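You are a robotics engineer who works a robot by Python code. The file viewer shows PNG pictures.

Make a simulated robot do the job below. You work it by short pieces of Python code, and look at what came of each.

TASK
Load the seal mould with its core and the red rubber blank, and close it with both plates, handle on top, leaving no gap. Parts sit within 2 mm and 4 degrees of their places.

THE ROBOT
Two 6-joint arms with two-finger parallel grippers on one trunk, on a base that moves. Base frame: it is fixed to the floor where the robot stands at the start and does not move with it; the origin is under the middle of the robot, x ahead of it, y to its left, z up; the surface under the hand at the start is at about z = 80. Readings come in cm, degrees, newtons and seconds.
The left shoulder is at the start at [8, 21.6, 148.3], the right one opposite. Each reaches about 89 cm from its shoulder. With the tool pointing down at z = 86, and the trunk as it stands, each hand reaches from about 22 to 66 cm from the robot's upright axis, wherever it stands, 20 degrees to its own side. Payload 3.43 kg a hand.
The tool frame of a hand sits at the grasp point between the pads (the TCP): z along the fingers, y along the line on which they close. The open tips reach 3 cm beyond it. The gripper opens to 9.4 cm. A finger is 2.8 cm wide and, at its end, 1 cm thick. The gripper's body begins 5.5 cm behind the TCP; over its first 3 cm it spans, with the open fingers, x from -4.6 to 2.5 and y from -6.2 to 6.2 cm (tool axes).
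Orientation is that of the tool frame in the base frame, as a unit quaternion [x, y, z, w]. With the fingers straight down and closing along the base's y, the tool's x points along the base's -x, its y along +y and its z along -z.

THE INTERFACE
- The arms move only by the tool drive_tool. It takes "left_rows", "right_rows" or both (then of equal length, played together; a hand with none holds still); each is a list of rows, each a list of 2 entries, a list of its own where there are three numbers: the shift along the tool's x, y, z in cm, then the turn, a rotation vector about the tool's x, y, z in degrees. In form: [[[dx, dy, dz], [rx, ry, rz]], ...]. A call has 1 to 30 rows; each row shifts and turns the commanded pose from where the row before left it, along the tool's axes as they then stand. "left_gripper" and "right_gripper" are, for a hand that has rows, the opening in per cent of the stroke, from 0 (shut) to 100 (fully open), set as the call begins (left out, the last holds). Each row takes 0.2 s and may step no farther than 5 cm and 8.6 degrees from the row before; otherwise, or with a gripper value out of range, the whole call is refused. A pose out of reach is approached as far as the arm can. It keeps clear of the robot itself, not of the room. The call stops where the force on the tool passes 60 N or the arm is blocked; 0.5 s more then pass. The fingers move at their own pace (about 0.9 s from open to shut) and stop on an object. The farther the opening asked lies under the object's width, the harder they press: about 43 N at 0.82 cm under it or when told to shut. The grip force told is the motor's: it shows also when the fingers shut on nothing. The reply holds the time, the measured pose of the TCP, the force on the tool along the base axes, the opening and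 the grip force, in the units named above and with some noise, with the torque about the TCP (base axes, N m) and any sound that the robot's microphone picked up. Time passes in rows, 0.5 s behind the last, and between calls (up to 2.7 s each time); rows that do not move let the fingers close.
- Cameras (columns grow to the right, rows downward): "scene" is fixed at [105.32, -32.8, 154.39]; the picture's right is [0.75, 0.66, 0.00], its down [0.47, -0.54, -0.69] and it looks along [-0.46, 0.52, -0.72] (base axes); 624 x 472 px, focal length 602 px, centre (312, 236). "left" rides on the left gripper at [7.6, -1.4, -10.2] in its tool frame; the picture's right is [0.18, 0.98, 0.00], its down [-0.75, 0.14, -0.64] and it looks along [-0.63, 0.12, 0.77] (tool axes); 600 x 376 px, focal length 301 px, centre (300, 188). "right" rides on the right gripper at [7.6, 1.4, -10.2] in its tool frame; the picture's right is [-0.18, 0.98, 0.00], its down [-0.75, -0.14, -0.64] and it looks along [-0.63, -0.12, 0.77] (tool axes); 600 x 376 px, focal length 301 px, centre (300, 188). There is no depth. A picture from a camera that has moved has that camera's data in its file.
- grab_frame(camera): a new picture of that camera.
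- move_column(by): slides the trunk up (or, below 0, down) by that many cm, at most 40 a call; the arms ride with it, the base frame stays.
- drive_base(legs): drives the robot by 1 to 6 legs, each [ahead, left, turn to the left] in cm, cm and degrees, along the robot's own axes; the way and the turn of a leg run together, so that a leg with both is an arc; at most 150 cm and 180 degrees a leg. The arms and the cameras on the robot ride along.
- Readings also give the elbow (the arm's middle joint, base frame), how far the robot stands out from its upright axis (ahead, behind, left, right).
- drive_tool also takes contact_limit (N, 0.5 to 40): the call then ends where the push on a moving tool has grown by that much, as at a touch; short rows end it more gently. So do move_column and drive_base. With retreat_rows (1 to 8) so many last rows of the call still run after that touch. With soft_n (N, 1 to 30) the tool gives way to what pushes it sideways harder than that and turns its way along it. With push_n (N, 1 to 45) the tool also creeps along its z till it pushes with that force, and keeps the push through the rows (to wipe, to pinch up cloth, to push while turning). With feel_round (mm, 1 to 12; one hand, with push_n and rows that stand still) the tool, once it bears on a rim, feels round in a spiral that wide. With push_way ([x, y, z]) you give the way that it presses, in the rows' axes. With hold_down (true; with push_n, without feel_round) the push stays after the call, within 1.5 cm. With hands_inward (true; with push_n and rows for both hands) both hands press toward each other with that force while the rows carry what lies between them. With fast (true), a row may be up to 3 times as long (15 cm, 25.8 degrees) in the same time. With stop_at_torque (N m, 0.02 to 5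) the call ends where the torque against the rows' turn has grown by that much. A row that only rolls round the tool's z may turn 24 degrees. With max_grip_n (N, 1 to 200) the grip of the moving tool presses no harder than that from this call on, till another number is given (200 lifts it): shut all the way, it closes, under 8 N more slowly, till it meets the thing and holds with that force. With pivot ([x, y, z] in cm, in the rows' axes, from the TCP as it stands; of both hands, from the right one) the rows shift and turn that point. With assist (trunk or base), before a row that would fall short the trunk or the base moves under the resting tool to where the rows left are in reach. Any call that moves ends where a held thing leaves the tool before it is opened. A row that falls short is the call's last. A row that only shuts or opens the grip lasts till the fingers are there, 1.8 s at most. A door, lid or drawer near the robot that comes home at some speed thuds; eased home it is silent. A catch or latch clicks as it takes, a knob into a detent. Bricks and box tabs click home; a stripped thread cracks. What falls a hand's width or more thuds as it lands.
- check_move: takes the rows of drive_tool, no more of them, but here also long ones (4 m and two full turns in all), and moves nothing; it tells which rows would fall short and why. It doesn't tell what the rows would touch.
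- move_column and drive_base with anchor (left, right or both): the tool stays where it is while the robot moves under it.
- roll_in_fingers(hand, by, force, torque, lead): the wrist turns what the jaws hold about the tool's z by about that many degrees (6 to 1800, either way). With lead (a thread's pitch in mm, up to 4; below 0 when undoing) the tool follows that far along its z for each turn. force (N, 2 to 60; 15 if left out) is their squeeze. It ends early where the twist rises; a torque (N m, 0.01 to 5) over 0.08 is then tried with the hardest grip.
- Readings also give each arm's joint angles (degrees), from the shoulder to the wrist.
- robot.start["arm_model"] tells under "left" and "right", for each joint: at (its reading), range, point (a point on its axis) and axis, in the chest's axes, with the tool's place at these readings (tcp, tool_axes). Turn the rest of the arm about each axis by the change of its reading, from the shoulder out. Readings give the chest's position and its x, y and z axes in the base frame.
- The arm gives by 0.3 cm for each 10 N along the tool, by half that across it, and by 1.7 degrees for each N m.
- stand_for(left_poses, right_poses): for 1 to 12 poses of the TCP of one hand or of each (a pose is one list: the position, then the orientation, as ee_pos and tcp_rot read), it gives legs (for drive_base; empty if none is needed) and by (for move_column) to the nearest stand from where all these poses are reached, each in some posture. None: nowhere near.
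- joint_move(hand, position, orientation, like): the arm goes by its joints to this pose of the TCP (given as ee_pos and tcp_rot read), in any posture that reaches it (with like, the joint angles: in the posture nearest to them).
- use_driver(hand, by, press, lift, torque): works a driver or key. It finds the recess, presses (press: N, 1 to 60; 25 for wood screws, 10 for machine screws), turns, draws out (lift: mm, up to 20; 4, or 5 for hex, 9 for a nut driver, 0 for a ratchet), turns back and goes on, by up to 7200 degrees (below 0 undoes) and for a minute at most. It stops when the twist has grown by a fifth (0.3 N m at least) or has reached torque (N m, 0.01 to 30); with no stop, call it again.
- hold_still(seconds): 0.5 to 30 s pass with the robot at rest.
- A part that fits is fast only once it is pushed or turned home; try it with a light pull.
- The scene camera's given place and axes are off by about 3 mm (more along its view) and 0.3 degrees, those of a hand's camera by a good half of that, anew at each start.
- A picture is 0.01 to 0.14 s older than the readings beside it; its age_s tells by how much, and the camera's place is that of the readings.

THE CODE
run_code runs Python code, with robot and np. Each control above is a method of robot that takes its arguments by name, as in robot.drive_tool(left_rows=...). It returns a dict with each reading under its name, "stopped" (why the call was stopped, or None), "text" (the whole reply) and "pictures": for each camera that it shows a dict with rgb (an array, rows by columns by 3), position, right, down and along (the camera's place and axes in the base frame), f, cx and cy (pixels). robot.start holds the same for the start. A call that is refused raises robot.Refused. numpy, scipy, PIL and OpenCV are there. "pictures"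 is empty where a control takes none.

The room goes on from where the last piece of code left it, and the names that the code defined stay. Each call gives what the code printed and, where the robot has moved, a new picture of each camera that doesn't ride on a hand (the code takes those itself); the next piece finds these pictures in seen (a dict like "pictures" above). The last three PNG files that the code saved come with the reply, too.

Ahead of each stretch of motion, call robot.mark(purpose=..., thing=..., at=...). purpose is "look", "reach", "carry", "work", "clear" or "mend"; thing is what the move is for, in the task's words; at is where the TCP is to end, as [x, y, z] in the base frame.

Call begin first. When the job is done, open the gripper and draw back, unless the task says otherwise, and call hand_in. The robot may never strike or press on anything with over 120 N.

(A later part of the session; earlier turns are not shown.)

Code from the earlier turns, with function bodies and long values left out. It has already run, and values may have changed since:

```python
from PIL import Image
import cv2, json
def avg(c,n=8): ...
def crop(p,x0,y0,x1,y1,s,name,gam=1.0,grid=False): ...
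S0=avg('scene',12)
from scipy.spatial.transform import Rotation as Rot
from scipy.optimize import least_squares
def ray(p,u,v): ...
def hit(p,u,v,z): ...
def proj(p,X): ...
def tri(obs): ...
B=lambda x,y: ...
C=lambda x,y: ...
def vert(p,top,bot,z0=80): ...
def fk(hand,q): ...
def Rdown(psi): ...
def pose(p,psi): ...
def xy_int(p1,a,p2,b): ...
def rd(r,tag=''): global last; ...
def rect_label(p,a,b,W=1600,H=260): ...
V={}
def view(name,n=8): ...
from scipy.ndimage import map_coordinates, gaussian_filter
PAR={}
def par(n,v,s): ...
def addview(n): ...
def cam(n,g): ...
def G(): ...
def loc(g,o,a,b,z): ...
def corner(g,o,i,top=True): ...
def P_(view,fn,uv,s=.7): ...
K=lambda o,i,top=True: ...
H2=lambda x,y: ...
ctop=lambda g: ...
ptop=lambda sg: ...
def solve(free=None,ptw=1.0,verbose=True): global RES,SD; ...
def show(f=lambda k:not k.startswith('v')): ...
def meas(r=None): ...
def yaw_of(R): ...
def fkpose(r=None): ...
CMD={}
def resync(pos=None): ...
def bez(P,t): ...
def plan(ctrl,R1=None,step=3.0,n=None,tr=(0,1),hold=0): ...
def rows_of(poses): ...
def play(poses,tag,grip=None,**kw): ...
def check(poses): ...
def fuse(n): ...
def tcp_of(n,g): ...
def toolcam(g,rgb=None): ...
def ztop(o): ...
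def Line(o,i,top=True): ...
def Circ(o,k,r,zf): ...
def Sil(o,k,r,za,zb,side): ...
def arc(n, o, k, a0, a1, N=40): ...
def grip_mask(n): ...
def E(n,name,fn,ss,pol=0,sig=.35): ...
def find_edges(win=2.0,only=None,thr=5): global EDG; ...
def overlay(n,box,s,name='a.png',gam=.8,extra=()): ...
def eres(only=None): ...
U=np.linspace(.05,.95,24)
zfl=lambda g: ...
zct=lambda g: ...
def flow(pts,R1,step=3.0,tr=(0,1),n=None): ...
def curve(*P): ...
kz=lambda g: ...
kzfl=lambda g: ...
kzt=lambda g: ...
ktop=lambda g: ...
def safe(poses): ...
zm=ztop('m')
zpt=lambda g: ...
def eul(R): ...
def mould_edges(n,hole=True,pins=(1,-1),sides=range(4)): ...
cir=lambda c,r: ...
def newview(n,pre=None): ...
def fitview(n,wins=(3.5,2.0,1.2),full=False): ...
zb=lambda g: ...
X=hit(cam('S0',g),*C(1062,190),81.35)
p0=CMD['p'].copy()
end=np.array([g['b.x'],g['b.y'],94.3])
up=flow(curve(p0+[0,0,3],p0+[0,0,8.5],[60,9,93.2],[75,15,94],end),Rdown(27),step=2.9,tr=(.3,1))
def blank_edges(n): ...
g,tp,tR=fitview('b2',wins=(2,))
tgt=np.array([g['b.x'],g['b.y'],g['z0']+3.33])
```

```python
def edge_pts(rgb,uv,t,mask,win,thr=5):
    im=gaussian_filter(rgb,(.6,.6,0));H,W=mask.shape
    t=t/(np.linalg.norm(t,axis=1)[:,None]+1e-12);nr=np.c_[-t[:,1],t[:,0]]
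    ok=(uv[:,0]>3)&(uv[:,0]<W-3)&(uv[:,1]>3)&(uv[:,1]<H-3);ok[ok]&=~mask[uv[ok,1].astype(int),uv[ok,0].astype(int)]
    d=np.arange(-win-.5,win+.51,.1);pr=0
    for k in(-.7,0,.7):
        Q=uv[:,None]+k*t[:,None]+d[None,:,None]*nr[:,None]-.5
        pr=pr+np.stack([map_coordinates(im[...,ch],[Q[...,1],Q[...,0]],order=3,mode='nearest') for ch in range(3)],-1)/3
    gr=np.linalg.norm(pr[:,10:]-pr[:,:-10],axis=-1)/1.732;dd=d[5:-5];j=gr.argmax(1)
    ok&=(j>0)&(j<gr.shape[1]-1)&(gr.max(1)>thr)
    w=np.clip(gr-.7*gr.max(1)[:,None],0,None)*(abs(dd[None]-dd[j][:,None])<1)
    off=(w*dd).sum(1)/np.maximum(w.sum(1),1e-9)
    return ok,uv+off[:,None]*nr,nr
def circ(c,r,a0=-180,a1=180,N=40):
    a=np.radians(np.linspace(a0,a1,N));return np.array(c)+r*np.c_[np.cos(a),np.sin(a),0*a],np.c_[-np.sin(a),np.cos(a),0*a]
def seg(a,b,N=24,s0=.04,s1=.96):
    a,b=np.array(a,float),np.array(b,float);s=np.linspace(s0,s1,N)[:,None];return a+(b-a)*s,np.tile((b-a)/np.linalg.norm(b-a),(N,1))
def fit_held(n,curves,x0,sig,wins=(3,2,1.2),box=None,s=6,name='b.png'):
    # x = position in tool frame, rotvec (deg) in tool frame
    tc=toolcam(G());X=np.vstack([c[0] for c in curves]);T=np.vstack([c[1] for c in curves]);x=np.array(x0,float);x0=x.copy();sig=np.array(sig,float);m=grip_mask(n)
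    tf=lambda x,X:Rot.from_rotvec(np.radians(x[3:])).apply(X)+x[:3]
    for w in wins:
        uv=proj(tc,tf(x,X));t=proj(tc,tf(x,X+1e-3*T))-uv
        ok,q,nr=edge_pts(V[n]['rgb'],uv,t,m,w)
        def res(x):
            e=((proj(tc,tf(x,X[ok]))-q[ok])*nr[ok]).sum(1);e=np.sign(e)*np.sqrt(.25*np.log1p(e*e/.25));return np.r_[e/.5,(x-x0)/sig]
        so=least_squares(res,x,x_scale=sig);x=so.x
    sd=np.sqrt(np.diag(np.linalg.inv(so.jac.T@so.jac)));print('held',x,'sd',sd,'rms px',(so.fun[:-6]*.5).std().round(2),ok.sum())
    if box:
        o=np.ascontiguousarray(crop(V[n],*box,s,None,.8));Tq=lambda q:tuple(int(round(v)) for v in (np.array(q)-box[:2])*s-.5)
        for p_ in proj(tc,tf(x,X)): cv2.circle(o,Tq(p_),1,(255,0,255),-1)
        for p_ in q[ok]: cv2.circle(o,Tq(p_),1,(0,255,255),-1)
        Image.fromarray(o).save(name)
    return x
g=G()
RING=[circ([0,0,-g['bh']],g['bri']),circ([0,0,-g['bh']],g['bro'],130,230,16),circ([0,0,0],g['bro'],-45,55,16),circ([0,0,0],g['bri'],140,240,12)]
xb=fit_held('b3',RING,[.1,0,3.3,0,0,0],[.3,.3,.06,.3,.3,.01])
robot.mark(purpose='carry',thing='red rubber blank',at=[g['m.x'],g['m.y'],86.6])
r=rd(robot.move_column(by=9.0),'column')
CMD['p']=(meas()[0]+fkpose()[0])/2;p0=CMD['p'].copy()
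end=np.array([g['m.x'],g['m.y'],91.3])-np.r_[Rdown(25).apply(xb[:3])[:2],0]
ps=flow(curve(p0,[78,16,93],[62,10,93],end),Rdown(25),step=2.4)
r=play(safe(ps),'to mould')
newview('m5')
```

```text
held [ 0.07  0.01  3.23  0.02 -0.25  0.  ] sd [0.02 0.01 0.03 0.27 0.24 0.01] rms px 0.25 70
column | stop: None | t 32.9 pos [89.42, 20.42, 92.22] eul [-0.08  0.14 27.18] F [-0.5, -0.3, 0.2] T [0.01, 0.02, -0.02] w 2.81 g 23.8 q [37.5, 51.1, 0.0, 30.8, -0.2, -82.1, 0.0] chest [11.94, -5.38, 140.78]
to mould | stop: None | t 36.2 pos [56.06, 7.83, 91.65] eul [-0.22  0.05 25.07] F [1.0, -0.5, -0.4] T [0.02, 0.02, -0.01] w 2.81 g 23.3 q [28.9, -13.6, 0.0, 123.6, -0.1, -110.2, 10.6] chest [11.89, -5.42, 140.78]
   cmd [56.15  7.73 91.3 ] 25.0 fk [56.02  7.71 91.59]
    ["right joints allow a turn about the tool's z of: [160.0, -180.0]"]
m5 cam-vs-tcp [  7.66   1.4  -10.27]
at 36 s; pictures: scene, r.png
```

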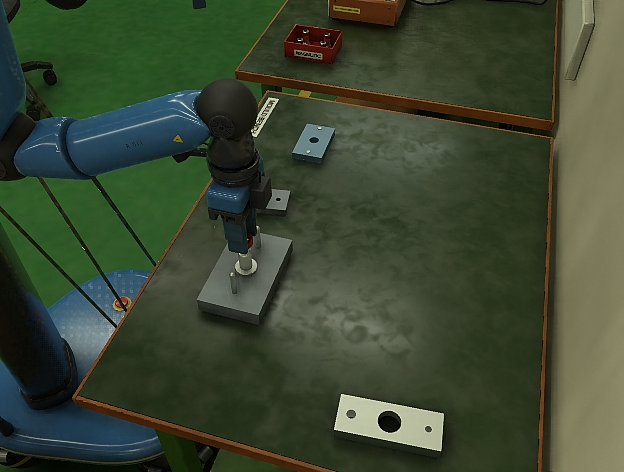

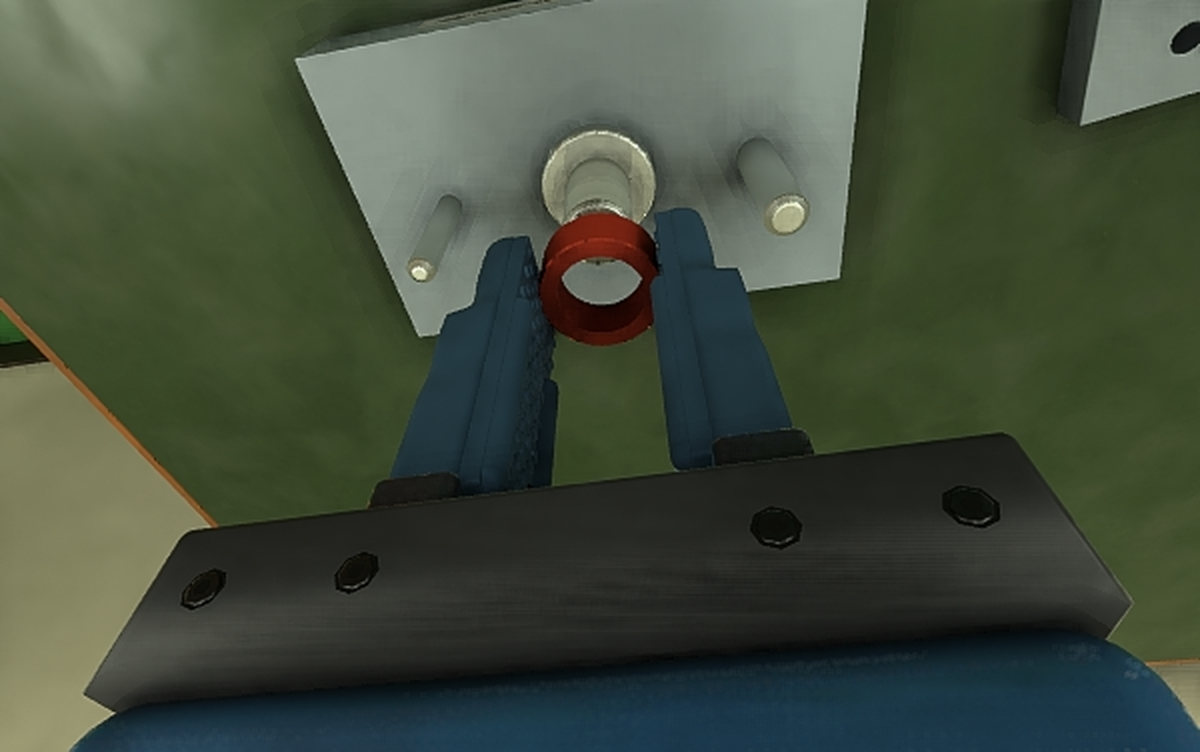

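```python
par('q.x',PAR['m.x'][0],.1);par('q.y',PAR['m.y'][0],.1)
qfl=lambda g:zm(g)+g['hfl'];qt=lambda g:zm(g)+g['hcore']
mould_edges('m5',hole=False)
g,tp,tR=fitview('m5')
E('m5','qfl',Circ('q',0,'rfl',qfl),np.r_[arc('m5','q',0,80,120,10),arc('m5','q',0,-120,-80,10)])
E('m5','qb',Circ('q',0,'rcore',qfl),arc('m5','q',0,-70,70,16))
for sd in(1,-1): E('m5',f'qs{sd}',Sil('q',0,'rcore',qfl,qt,sd),np.linspace(.05,.6,10))
g,tp,tR=fitview('m5',wins=())
show(lambda k:k[0] in'qm' or k in('hfl','hcore'))
xb=fit_held('m5',RING,xb,[.2,.2,.05,.3,.3,.01],box=(255,55,345,185),s=8)
rb=tp+tR.apply(xb[:3]);print(tp,eul(tR),'ring bottom',rb,'core top',qt(g))
overlay('m5',(255,55,345,185),8,extra=[Circ('q',0,'rctop',qt)(g,np.linspace(0,6.28,50),None),Circ('q',0,'rfl',zm)(g,np.linspace(0,6.28,50),None)])
```

```text
cost 335.85835185697925 3235
m5 m0 12 mean 0.09 sd 0.12 | m5 m1 24 mean -0.01 sd 0.06 | m5 m2 4 mean 0.04 sd 0.08 | m5 m3 21 mean -0.02 sd 0.13 | m5 p11 7 mean 0.10 sd 0.07 | m5 p1-1 11 mean -0.04 sd 0.22 | m5 p-11 12 mean -0.01 sd 0.11 | m5 p-1-1 10 mean -0.10 sd 0.12 | 
cost 360.1422178421551 3276
m5 m0 12 mean 0.09 sd 0.12 | m5 m1 24 mean -0.02 sd 0.06 | m5 m2 4 mean 0.04 sd 0.08 | m5 m3 21 mean -0.02 sd 0.13 | m5 p11 7 mean 0.10 sd 0.07 | m5 p1-1 11 mean -0.04 sd 0.22 | m5 p-11 12 mean -0.01 sd 0.11 | m5 p-1-1 10 mean -0.10 sd 0.12 | m5 qfl 20 mean -0.04 sd 0.11 | m5 qb 12 mean -0.10 sd 0.22 | m5 qs1 5 mean 0.21 sd 0.52 | m5 qs-1 4 mean -0.35 sd 0.27 | 
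m.x=56.09(0.06)  m.y=7.71(0.06)  m.a=114.04(0.07)  m.L=15.98(0.02)  m.W=9.98(0.01)  m.h=2.54(0.01)  hfl=0.57(0.04)  hcore=3.80(0.02)  q.x=56.08(0.06)  q.y=7.71(0.06)
held [ 0.06  0.01  3.25  0.03 -0.37 -0.  ] sd [0.02 0.01 0.03 0.28 0.25 0.01] rms px 0.26 54
[56.02  7.81 91.6 ] [-0.14  0.05 25.04] ring bottom [55.95  7.79 88.35] core top 86.47150245291648
at 36 s; pictures: b.png, a.png
```

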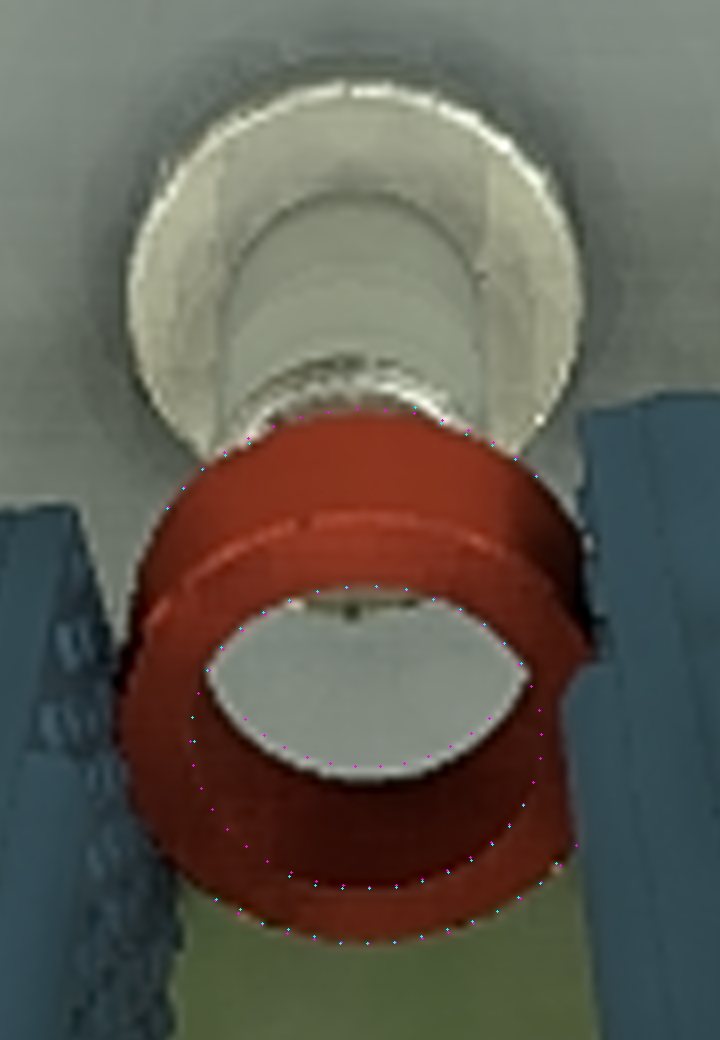

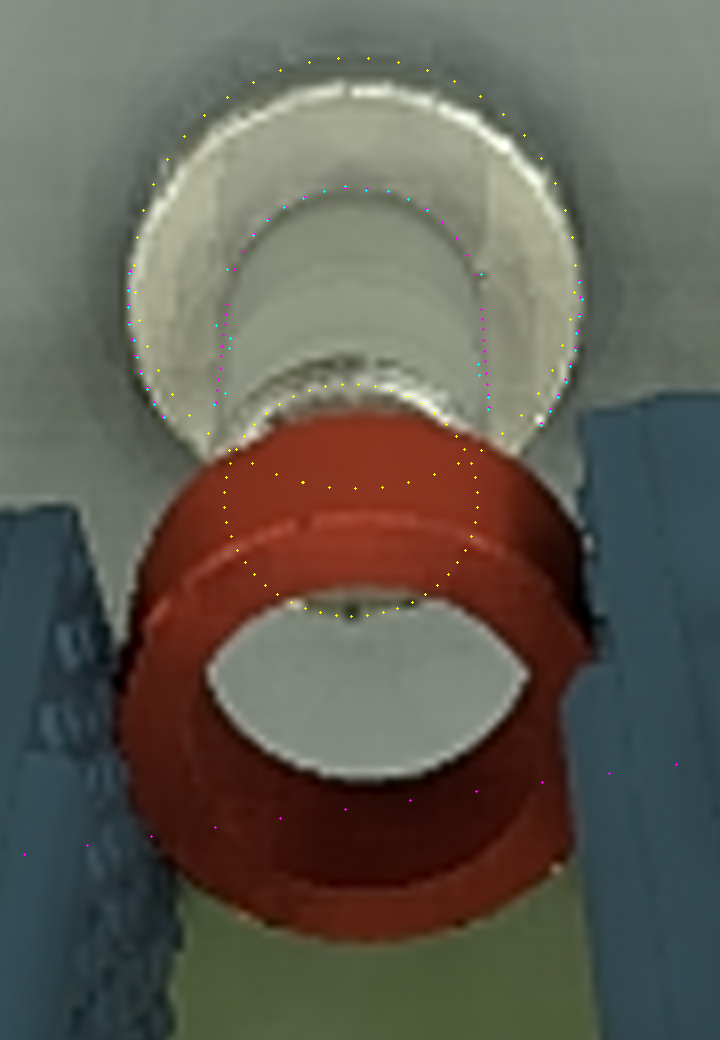

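```python
CMD['p']=tp;CMD['R']=tR;Rt=Rdown(25)
tgt=np.array([g['q.x'],g['q.y'],qfl(g)])-Rt.apply(xb[:3]);print(tgt)
zs=[91.2,90.7,90.25,89.85,89.45,89.0,88.5,88.0,87.5,87.05,86.7,86.45,86.28]
ps=[(np.r_[tgt[:2],z],Rt) for z in zs]
robot.mark(purpose='carry',thing='red rubber blank',at=tgt.tolist())
r=play(safe(ps),'slide on',contact_limit=10)
newview('m6');mould_edges('m6',hole=False)
g,tp,tR=fitview('m6')
xb2=fit_held('m6',RING[:3],xb,[.2,.2,.1,.3,.3,.01],box=(255,70,345,200),s=8)
print(tp,eul(tR),'ring bottom',tp+tR.apply(xb2[:3]),'flange top',qfl(g))
```

```text
[56.14  7.72 86.5 ]
slide on | stop: stopped in row 7 (right hand): the force on the tool changed by as much as was asked; the commanded pose now lies on the row's line, as far along as the tool got | t 38.1 pos [56.17, 7.66, 89.56] eul [-0.2   0.16 25.07] F [0.2, -0.2, -0.8] T [-0.06, -0.01, 0.02] w 2.81 g 23.8 q [29.3, -14.2, 0.0, 120.3, -0.1, -106.2, 10.2] chest [11.96, -5.51, 140.74]
   cmd [56.14  7.72 86.28] 25.0 fk [56.28  7.53 89.48]
    ["right joints allow a turn about the tool's z of: [160.0, -180.0]", "stopped in row 7 (right hand): the force on the tool changed by as much as was asked; the commanded pose now lies on the row's line, as far along as the tool got"]
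m6 cam-vs-tcp [  7.66   1.3  -10.16]
cost 379.47409977860104 3383
m6 m0 14 mean 0.04 sd 0.20 | m6 m1 24 mean -0.02 sd 0.07 | m6 m2 10 mean -0.02 sd 0.19 | m6 m3 22 mean 0.02 sd 0.10 | m6 p11 5 mean 0.30 sd 0.16 | m6 p1-1 7 mean -0.08 sd 0.22 | m6 p-11 11 mean 0.03 sd 0.15 | m6 p-1-1 8 mean -0.10 sd 0.10 | 
held [ 0.02  0.    3.31 -0.01 -0.07 -0.  ] sd [0.02 0.01 0.03 0.28 0.25 0.01] rms px 0.27 62
[56.16  7.66 89.49] [-0.11  0.12 25.07] ring bottom [56.14  7.64 86.17] flange top 83.2418198914659
at 38 s; pictures: scene, r.png, b.png
```

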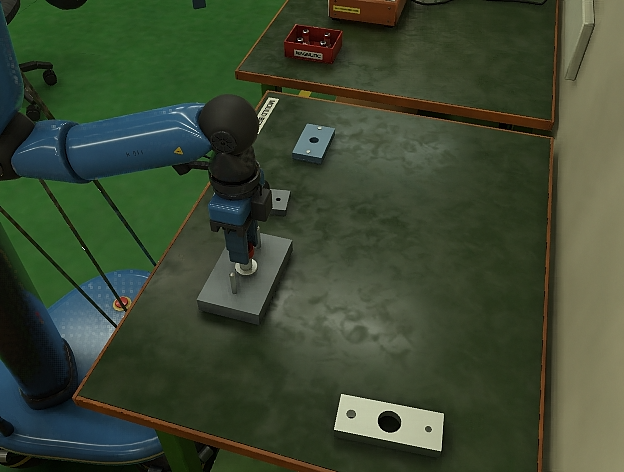

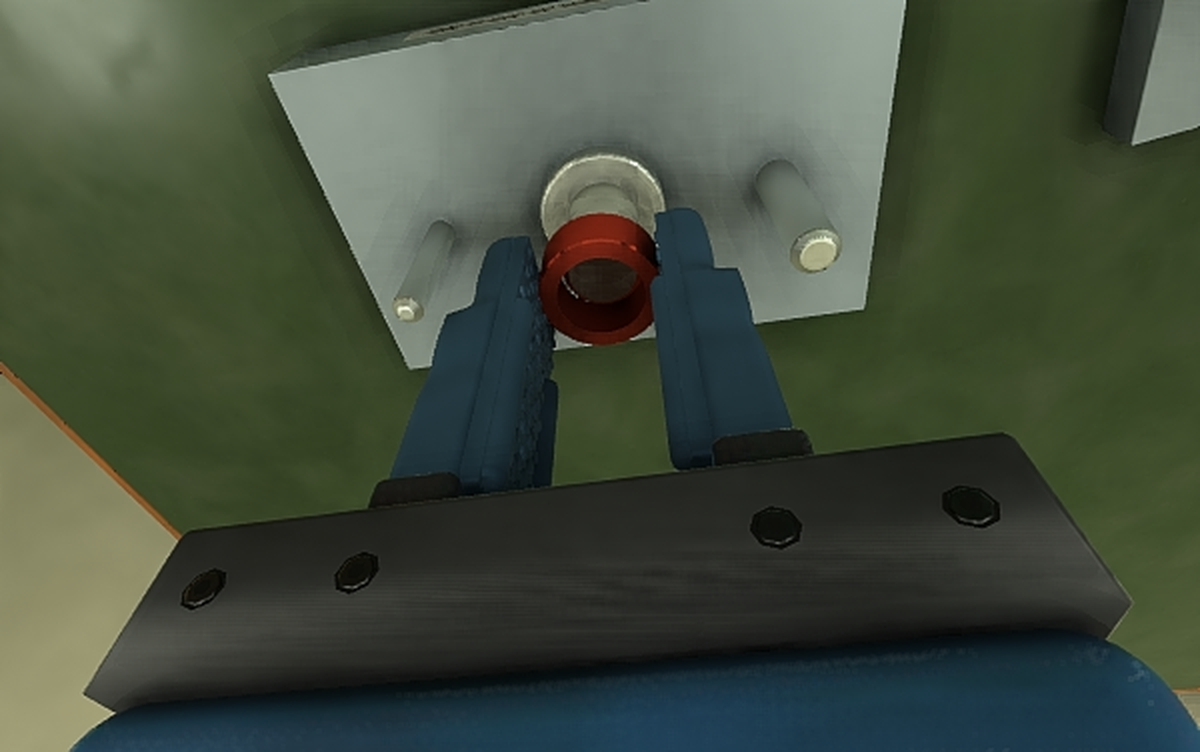

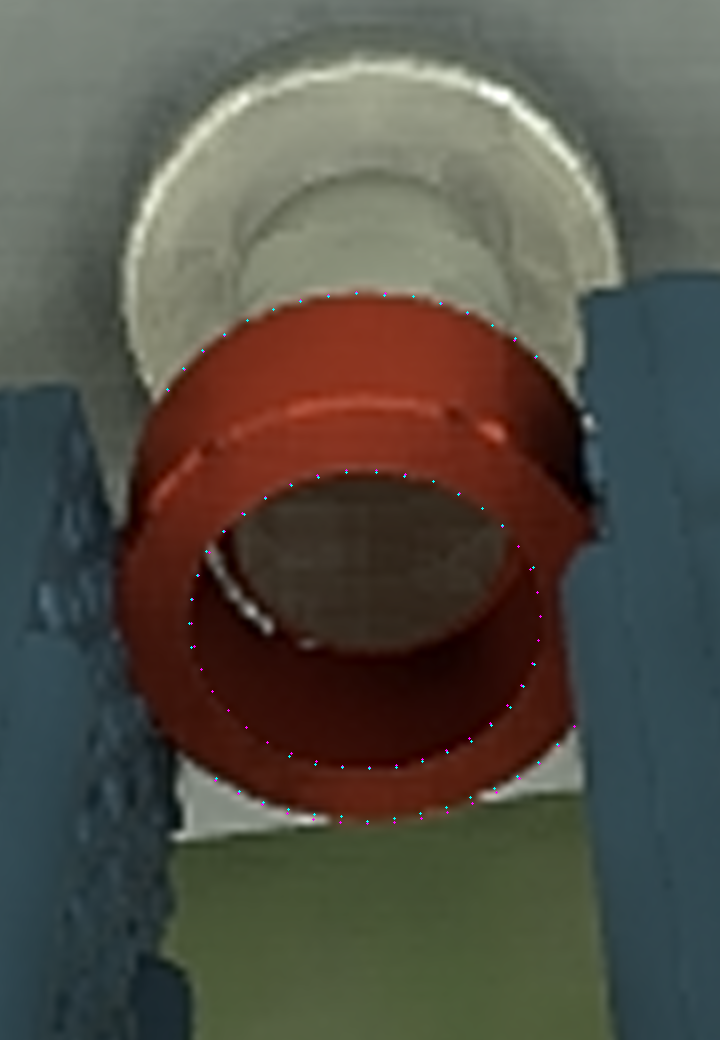

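```python
xb=(xb+xb2)/2
CMD['p']=tp;CMD['R']=tR
d=np.array([g['q.x'],g['q.y']])-(tp+tR.apply(xb[:3]))[:2];print(d)
xy=tp[:2]+d
zs=[89.47,89.3,89.05,88.75,88.4,88.0,87.55,87.1,86.75,86.5,86.3]
ps=[(np.r_[xy,z],tR) for z in zs]
r=play(safe(ps),'slide on',contact_limit=12)
newview('m7');mould_edges('m7',hole=False)
g,tp,tR=fitview('m7')
xb3=fit_held('m7',RING[:3],xb,[.2,.2,.1,.3,.3,.01],box=(255,70,345,200),s=8)
print(tp,eul(tR),'ring bottom',tp+tR.apply(xb3[:3]),'flange top',qfl(g))
```

```text
[-0.04  0.07]
slide on | stop: None | t 40.8 pos [56.16, 7.86, 86.51] eul [-0.19 -0.31 25.07] F [-0.6, -1.0, 7.3] T [0.01, -0.07, -0.04] w 2.81 g 23.7 q [29.1, -14.7, 0.0, 115.3, -0.2, -100.5, 10.5] chest [11.7, -5.44, 140.7]
   cmd [56.12  7.72 86.3 ] 25.07 fk [56.13  7.72 86.48]
    ["right joints allow a turn about the tool's z of: [160.0, -180.0]"]
m7 cam-vs-tcp [  7.61   1.31 -10.31]
cost 393.89754617641324 3506
m7 m0 18 mean 0.00 sd 0.17 | m7 m1 22 mean 0.04 sd 0.14 | m7 m2 9 mean -0.05 sd 0.09 | m7 m3 23 mean 0.04 sd 0.10 | m7 p11 14 mean -0.07 sd 0.11 | m7 p1-1 10 mean 0.09 sd 0.13 | m7 p-11 11 mean -0.05 sd 0.14 | m7 p-1-1 10 mean 0.06 sd 0.25 | 
held [ 0.07  0.01  3.2   0.03 -0.33 -0.  ] sd [0.03 0.01 0.05 0.28 0.26 0.01] rms px 0.25 45
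[56.15  7.78 86.55] [-0.13 -0.24 25.01] ring bottom [56.1   7.75 83.35] flange top 83.24179918090876
at 41 s; pictures: scene, r.png, b.png
```

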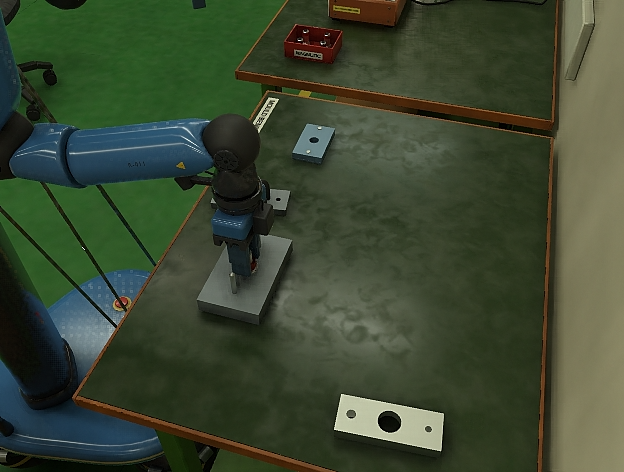

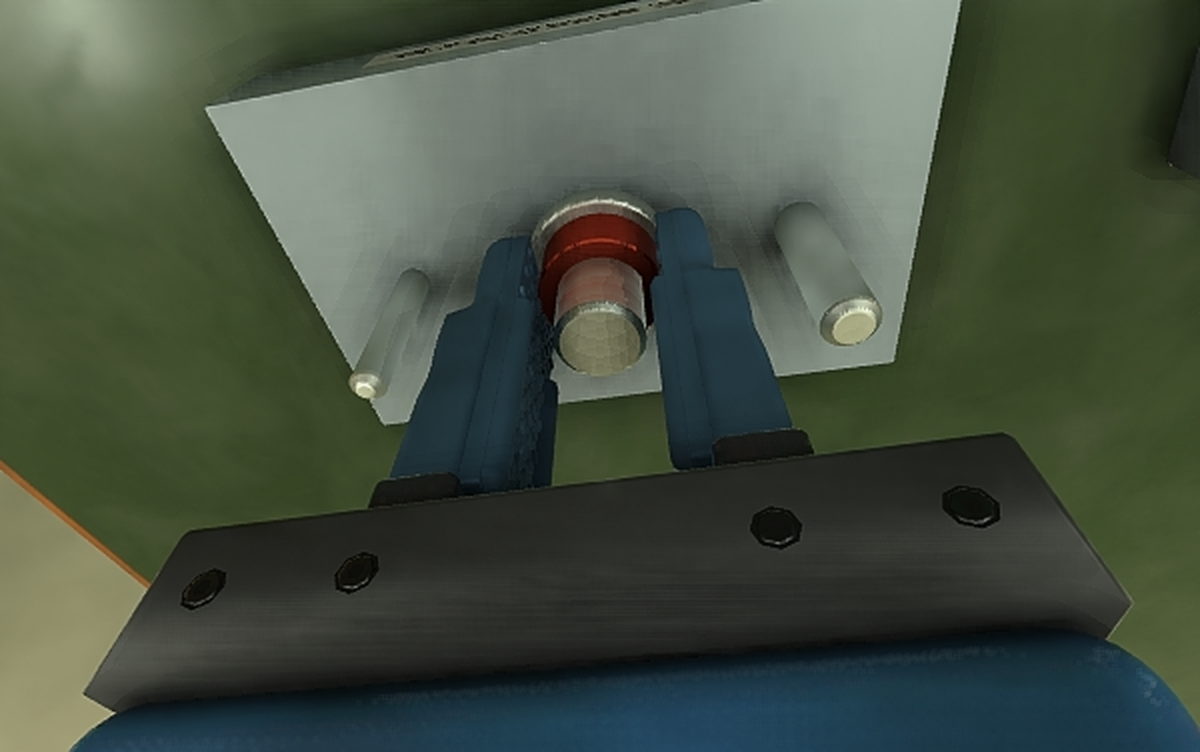

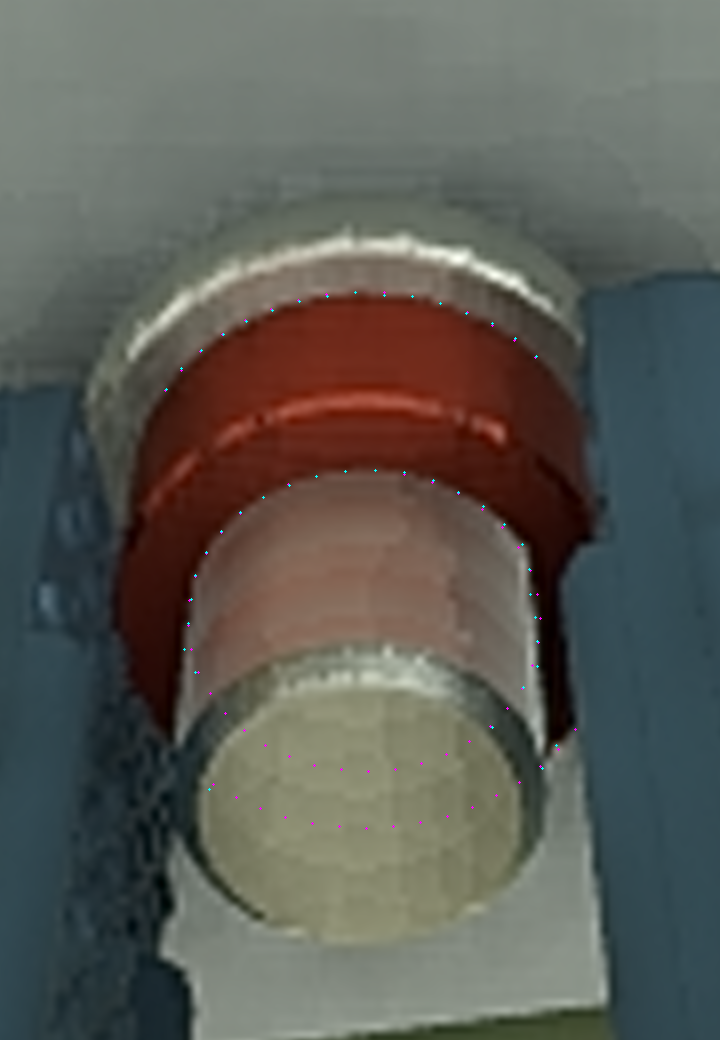

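```python
CMD['p']=tp;CMD['R']=tR;p0=tp.copy()
robot.mark(purpose='clear',thing='red rubber blank',at=[p0[0],p0[1],91])
ps=[(p0,tR)]*3+flow(curve(p0+[0,0,1],p0+[0,0,4.3],p0+[.8,-.1,4.8]),Rdown(25),n=4)
r=play(safe(ps),'release',grip=41,max_grip_n=200)
newview('m8');Image.fromarray(crop(V['m8'],200,30,420,180,5,None)).save('a.png')
ca=g['c.a']-180;end=np.array([g['c.x'],g['c.y'],87.2])
robot.mark(purpose='reach',thing='plate without handle',at=[end[0],end[1],83.55])
ps=flow(curve(CMD['p'],[68,6,93],[end[0],end[1],94],end),Rdown(ca),step=2.9)
r=play(safe(ps),'to plate',grip=74)
newview('c1')
```

```text
release | stop: None | t 44.0 pos [56.99, 7.63, 91.11] eul [ 0.19  0.31 25.07] F [0.1, 0.1, -0.4] T [0.02, 0.01, 0.0] w 3.82 g 0.1 q [30.6, -12.5, 0.0, 122.0, 0.3, -109.7, 9.1] chest [11.8, -5.41, 140.9]
   cmd [56.95  7.68 91.35] 25.0 fk [56.92  7.61 91.34]
    ["right joints allow a turn about the tool's z of: [160.0, -180.0]"]
m8 cam-vs-tcp [  7.64   1.41 -10.32]
to plate | stop: None | t 46.9 pos [88.17, 1.51, 86.79] eul [ 0.33  0.39 28.35] F [-0.3, -0.3, 0.2] T [0.01, -0.01, -0.01] w 6.89 g 0.1 q [55.1, 33.0, 0.0, 54.4, 0.2, -87.7, -18.9] chest [11.81, -5.42, 140.9]
   cmd [88.23  1.61 87.2 ] 28.71 fk [88.24  1.52 86.89]
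    ["right joints allow a turn about the tool's z of: [190.0, -150.0]"]
c1 cam-vs-tcp [  7.5    1.53 -10.21]
at 47 s; pictures: scene, a.png, r.png
```

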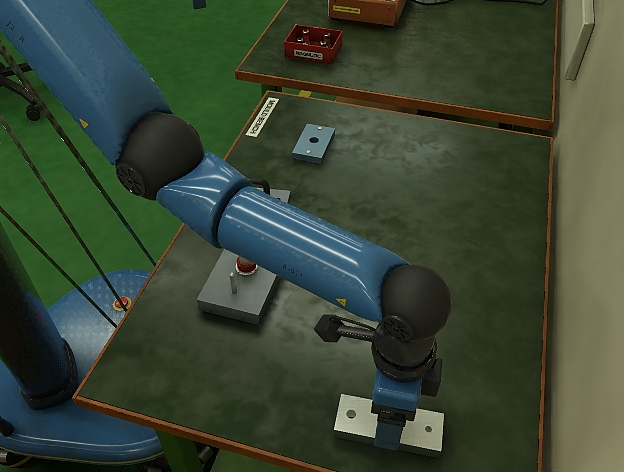

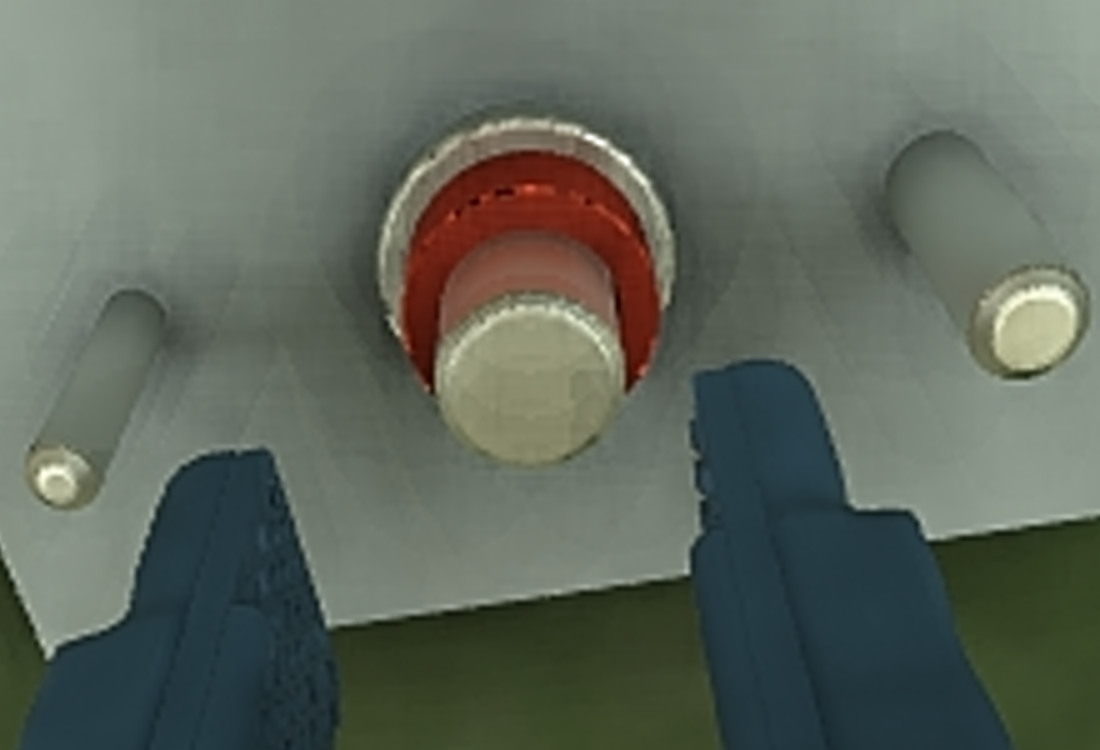

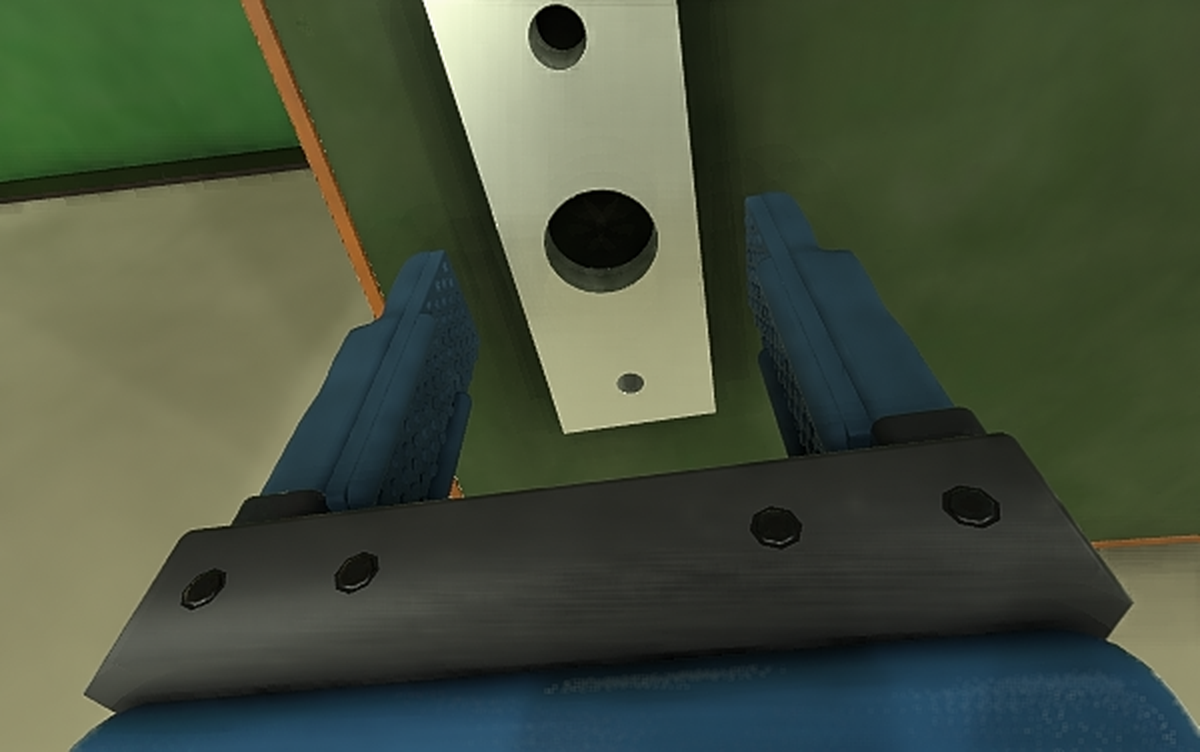

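```python
P_('c1',K('c',1),H2(565,434));P_('c1',K('c',2),H2(716,412));P_('c1',lambda g:loc(g,'c',g['pin'],0,ztop('c')(g)),H2(557,36));solve()
def plate_edges(n,o,holes='BCS',sides=(0,1,2,3)):
    for i in sides: E(n,f'{o}{i}',Line(o,i),U)
    for k,nm in[(1,'B'),(0,'C'),(-1,'S')]:
        if nm in holes: E(n,o+nm,Circ(o,k,o+'r'+nm,ztop(o)),arc(n,o,k,-180,180,32))
plate_edges('c1','c')
g,tp,tR=fitview('c1',wins=(2,));show(lambda k:k[0] in'cR' or k in('z0','pin'));print(tp,eul(tR))
overlay('c1',(200,0,380,230),5,extra=[Circ('c',0,'crC',lambda g:g['z0']+.6)(g,np.linspace(0,6.28,50),None),Circ('c',1,'crB',lambda g:g['z0'])(g,np.linspace(0,6.28,30),None)])
CMD['p']=tp;CMD['R']=tR
tgt=np.array([g['c.x'],g['c.y'],g['z0']+3.45]);Rt=Rdown(g['c.a']-180)
robot.mark(purpose='reach',thing='plate without handle',at=tgt.tolist())
r=play(safe(plan([[tgt[0],tgt[1],85.8],tgt],Rt,n=4,tr=(0,.6))),'down')
r=play([(CMD['p'],CMD['R'])]*2,'grip',grip=0)
newview('c2')
```

```text
cost 397.352207054107 3524
cost 405.84540150091067 3686
c1 c0 23 mean -0.04 sd 0.06 | c1 c1 24 mean 0.01 sd 0.09 | c1 c2 22 mean -0.08 sd 0.12 | c1 cB 29 mean -0.02 sd 0.10 | c1 cC 32 mean -0.04 sd 0.11 | c1 cS 32 mean 0.04 sd 0.11 | 
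R.t0=-0.01(0.06)  R.r0=-0.14(0.05)  R.t1=-0.09(0.09)  R.r1=-0.04(0.04)  R.t2=0.19(0.10)  R.r2=-0.02(0.04)  z0=80.15(0.12)  c.x=88.21(0.07)  c.y=1.60(0.07)  c.a=208.70(0.08)  c.L=13.62(0.02)  c.W=5.21(0.01)  c.h=1.95(0.02)  pin=5.00(0.01)  crB=0.62(0.01)  crS=0.42(0.01)  crC=1.52(0.01)
[88.23  1.6  86.71] [ 0.38  0.33 28.39]
down | stop: None | t 48.3 pos [88.23, 1.64, 83.38] eul [-0.16  0.28 28.85] F [0.0, 0.1, 0.3] T [-0.01, -0.01, 0.02] w 6.89 g 0.2 q [54.9, 34.7, 0.0, 45.5, -0.2, -80.3, -19.2] chest [11.8, -5.41, 140.9]
   cmd [88.21  1.6  83.6 ] 28.7 fk [88.24  1.57 83.67]
    ["right joints allow a turn about the tool's z of: [190.0, -150.0]"]
grip | stop: None | t 49.4 pos [88.25, 1.67, 83.41] eul [-0.16  0.28 28.85] F [-0.9, -0.1, 1.3] T [0.04, 0.03, 0.02] w 5.19 g 42.8 q [54.9, 34.7, 0.0, 45.4, -0.2, -80.3, -19.1] chest [11.79, -5.42, 140.9]
   cmd [88.21  1.6  83.6 ] 28.7 fk [88.18  1.55 83.63]
    ['right_mean force: [-0.44, -0.24, 0.42]', "right joints allow a turn about the tool's z of: [190.0, -150.0]"]
c2 cam-vs-tcp [  7.54   1.42 -10.33]
at 49 s; pictures: scene, a.png, r.png
```

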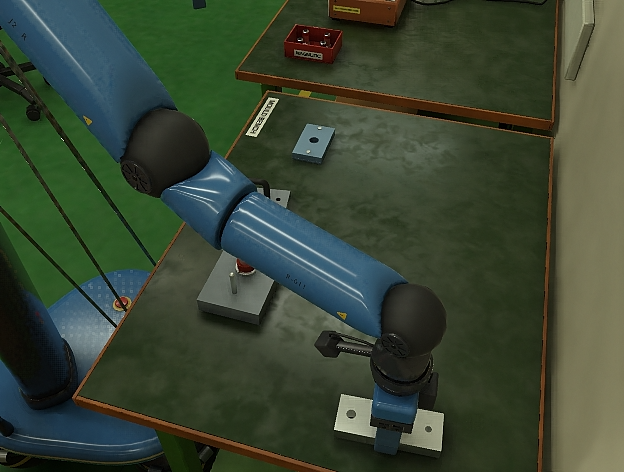

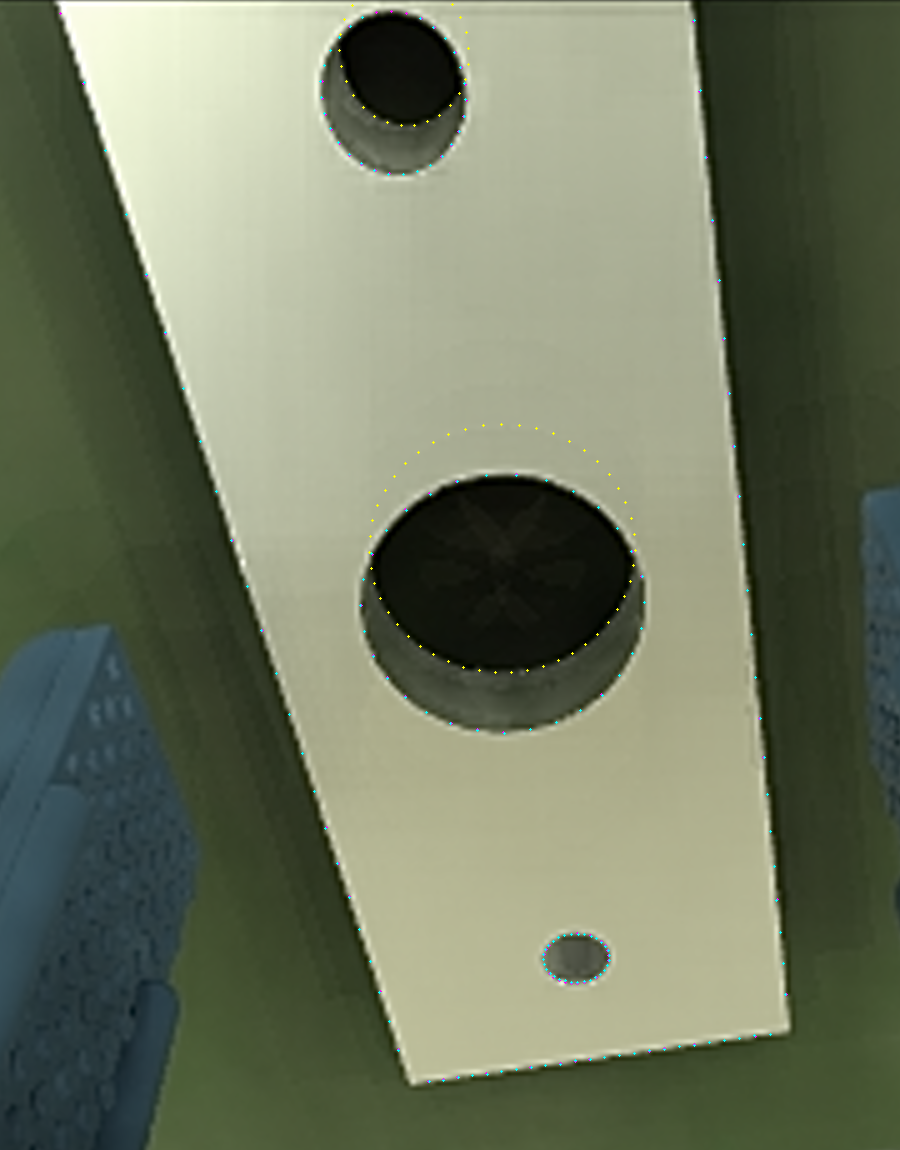

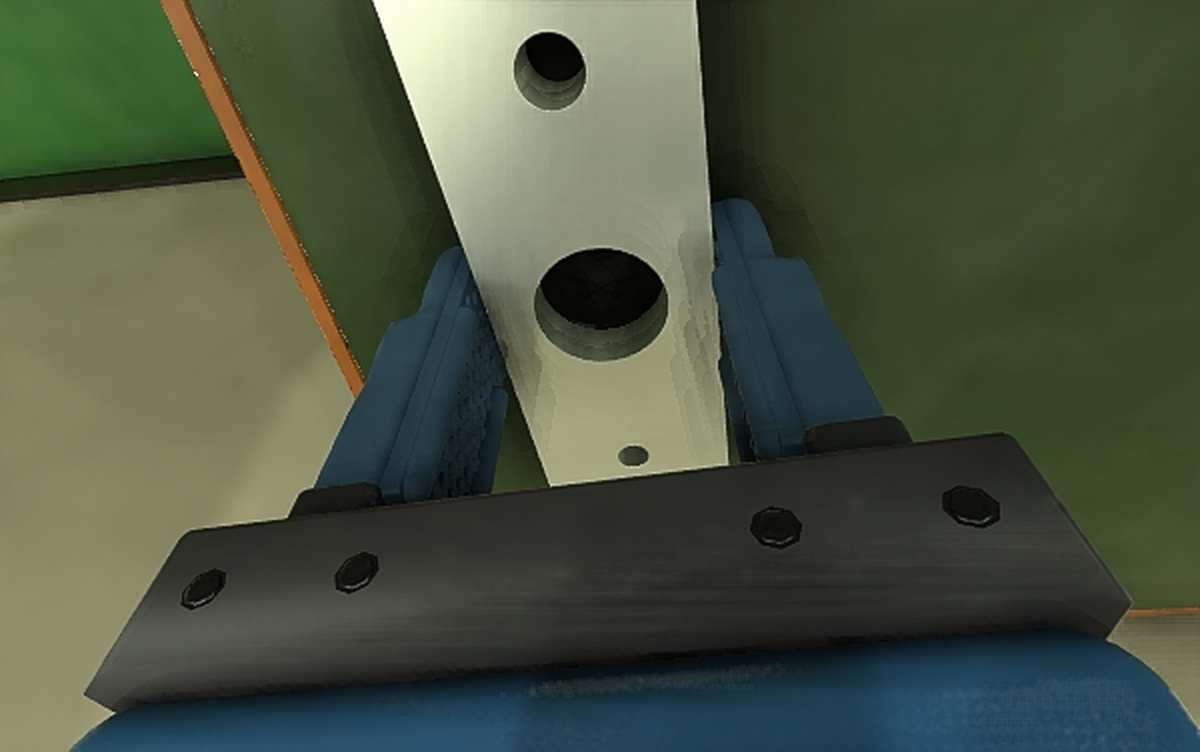

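```python
def PLATE(g,o,holes='BCS'):
    L,W,h=g[o+'.L']/2,g[o+'.W']/2,g[o+'.h'];cs=[seg([L,W,-h],[-L,W,-h],36),seg([L,-W,-h],[-L,-W,-h],36),seg([-L,W,-h],[-L,-W,-h],14),seg([L,W,-h],[L,-W,-h],14)]
    for k,nm in[(1,'B'),(0,'C'),(-1,'S')]:
        if nm in holes: cs.append(circ([k*g['pin'],0,-h],g[o+'r'+nm],N=32))
    return cs
xc=fit_held('c2',PLATE(g,'c'),[0.03,0,3.35,0,0,0],[.3,.3,.3,.6,.6,.6],box=(180,0,400,250),s=4)
plate_edges('c2','c');g,tp,tR=fitview('c2');print(tp,eul(tR),'plate in tool',tR.inv().apply(loc(g,'c',0,0,g['z0'])-tp))
Rc=Rot.from_rotvec(np.radians(xc[3:]));print('plate world eul',eul(tR*Rc))
CMD['p']=tp;CMD['R']=tR;p0=tp.copy()
Rt=Rdown(g['m.a']-180)*Rc.inv()
end=np.array([g['m.x'],g['m.y'],88.3])-Rt.apply(xc[:3])
ps=flow(curve(p0+[0,0,1.2],p0+[0,0,9],[76,4,93.5],[61,7,93.5],end),Rt,step=2.0,tr=(.12,.95))
print(len(ps),np.array([np.r_[q,yaw_of(Q)] for q,Q in ps]))
robot.mark(purpose='carry',thing='plate without handle',at=[end[0],end[1],86.0])
r=play(safe(ps),'to mould')
newview('m9')
```

```text
held [ 0.05  0.01  3.36 -0.2  -0.17  0.17] sd [0.01 0.01 0.01 0.32 0.11 0.04] rms px 0.11 138
cost 412.0535252093889 3816
c2 c0 15 mean 0.04 sd 0.06 | c2 c2 13 mean -0.01 sd 0.14 | c2 cB 32 mean -0.03 sd 0.09 | c2 cC 32 mean -0.04 sd 0.12 | c2 cS 32 mean 0.01 sd 0.11 | 
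[88.26  1.65 83.51] [-0.09  0.2  28.88] plate in tool [0.05 0.01 3.36]
plate world eul [ 0.11  0.04 28.71]
21 [[ 88.26   1.65  83.91  28.88]
 [ 88.26   1.65  84.73  28.88]
 [ 88.14   1.67  85.91  28.07]
 [ 87.63   1.77  87.33  25.42]
 [ 86.53   1.98  88.75  21.61]
 [ 84.91   2.29  89.95  16.8 ]
 [ 82.91   2.68  90.88  11.14]
 [ 80.67   3.12  91.59   4.8 ]
 [ 78.26   3.58  92.11  -2.06]
 [ 75.76   4.07  92.48  -9.28]
 [ 73.22   4.55  92.73 -16.69]
 [ 70.7    5.04  92.87 -24.15]
 [ 68.23   5.51  92.93 -31.48]
 [ 65.88   5.95  92.91 -38.53]
 [ 63.67   6.36  92.82 -45.13]
 [ 61.66   6.73  92.68 -51.13]
 [ 59.9    7.04  92.48 -56.36]
 [ 58.42   7.3   92.25 -60.66]
 [ 57.26   7.48  92.01 -63.87]
 [ 56.48   7.6   91.79 -65.77]
 [ 56.11   7.65  91.66 -65.77]]
to mould | stop: None | t 53.9 pos [56.09, 7.44, 91.57] eul [ -0.06   0.1  -65.6 ] F [-0.3, -0.9, -9.3] T [0.03, 0.01, 0.01] w 5.19 g 42.5 q [29.5, -13.9, 0.0, 124.1, 0.1, -110.2, 100.8] chest [11.92, -5.41, 140.79]
   cmd [56.11  7.65 91.66] -65.77 fk [56.02  7.46 91.7 ]
    ["right joints allow a turn about the tool's z of: [70.0, -270.0]"]
m9 cam-vs-tcp [  7.68   1.44 -10.38]
at 54 s; pictures: scene, b.png, r.png
```

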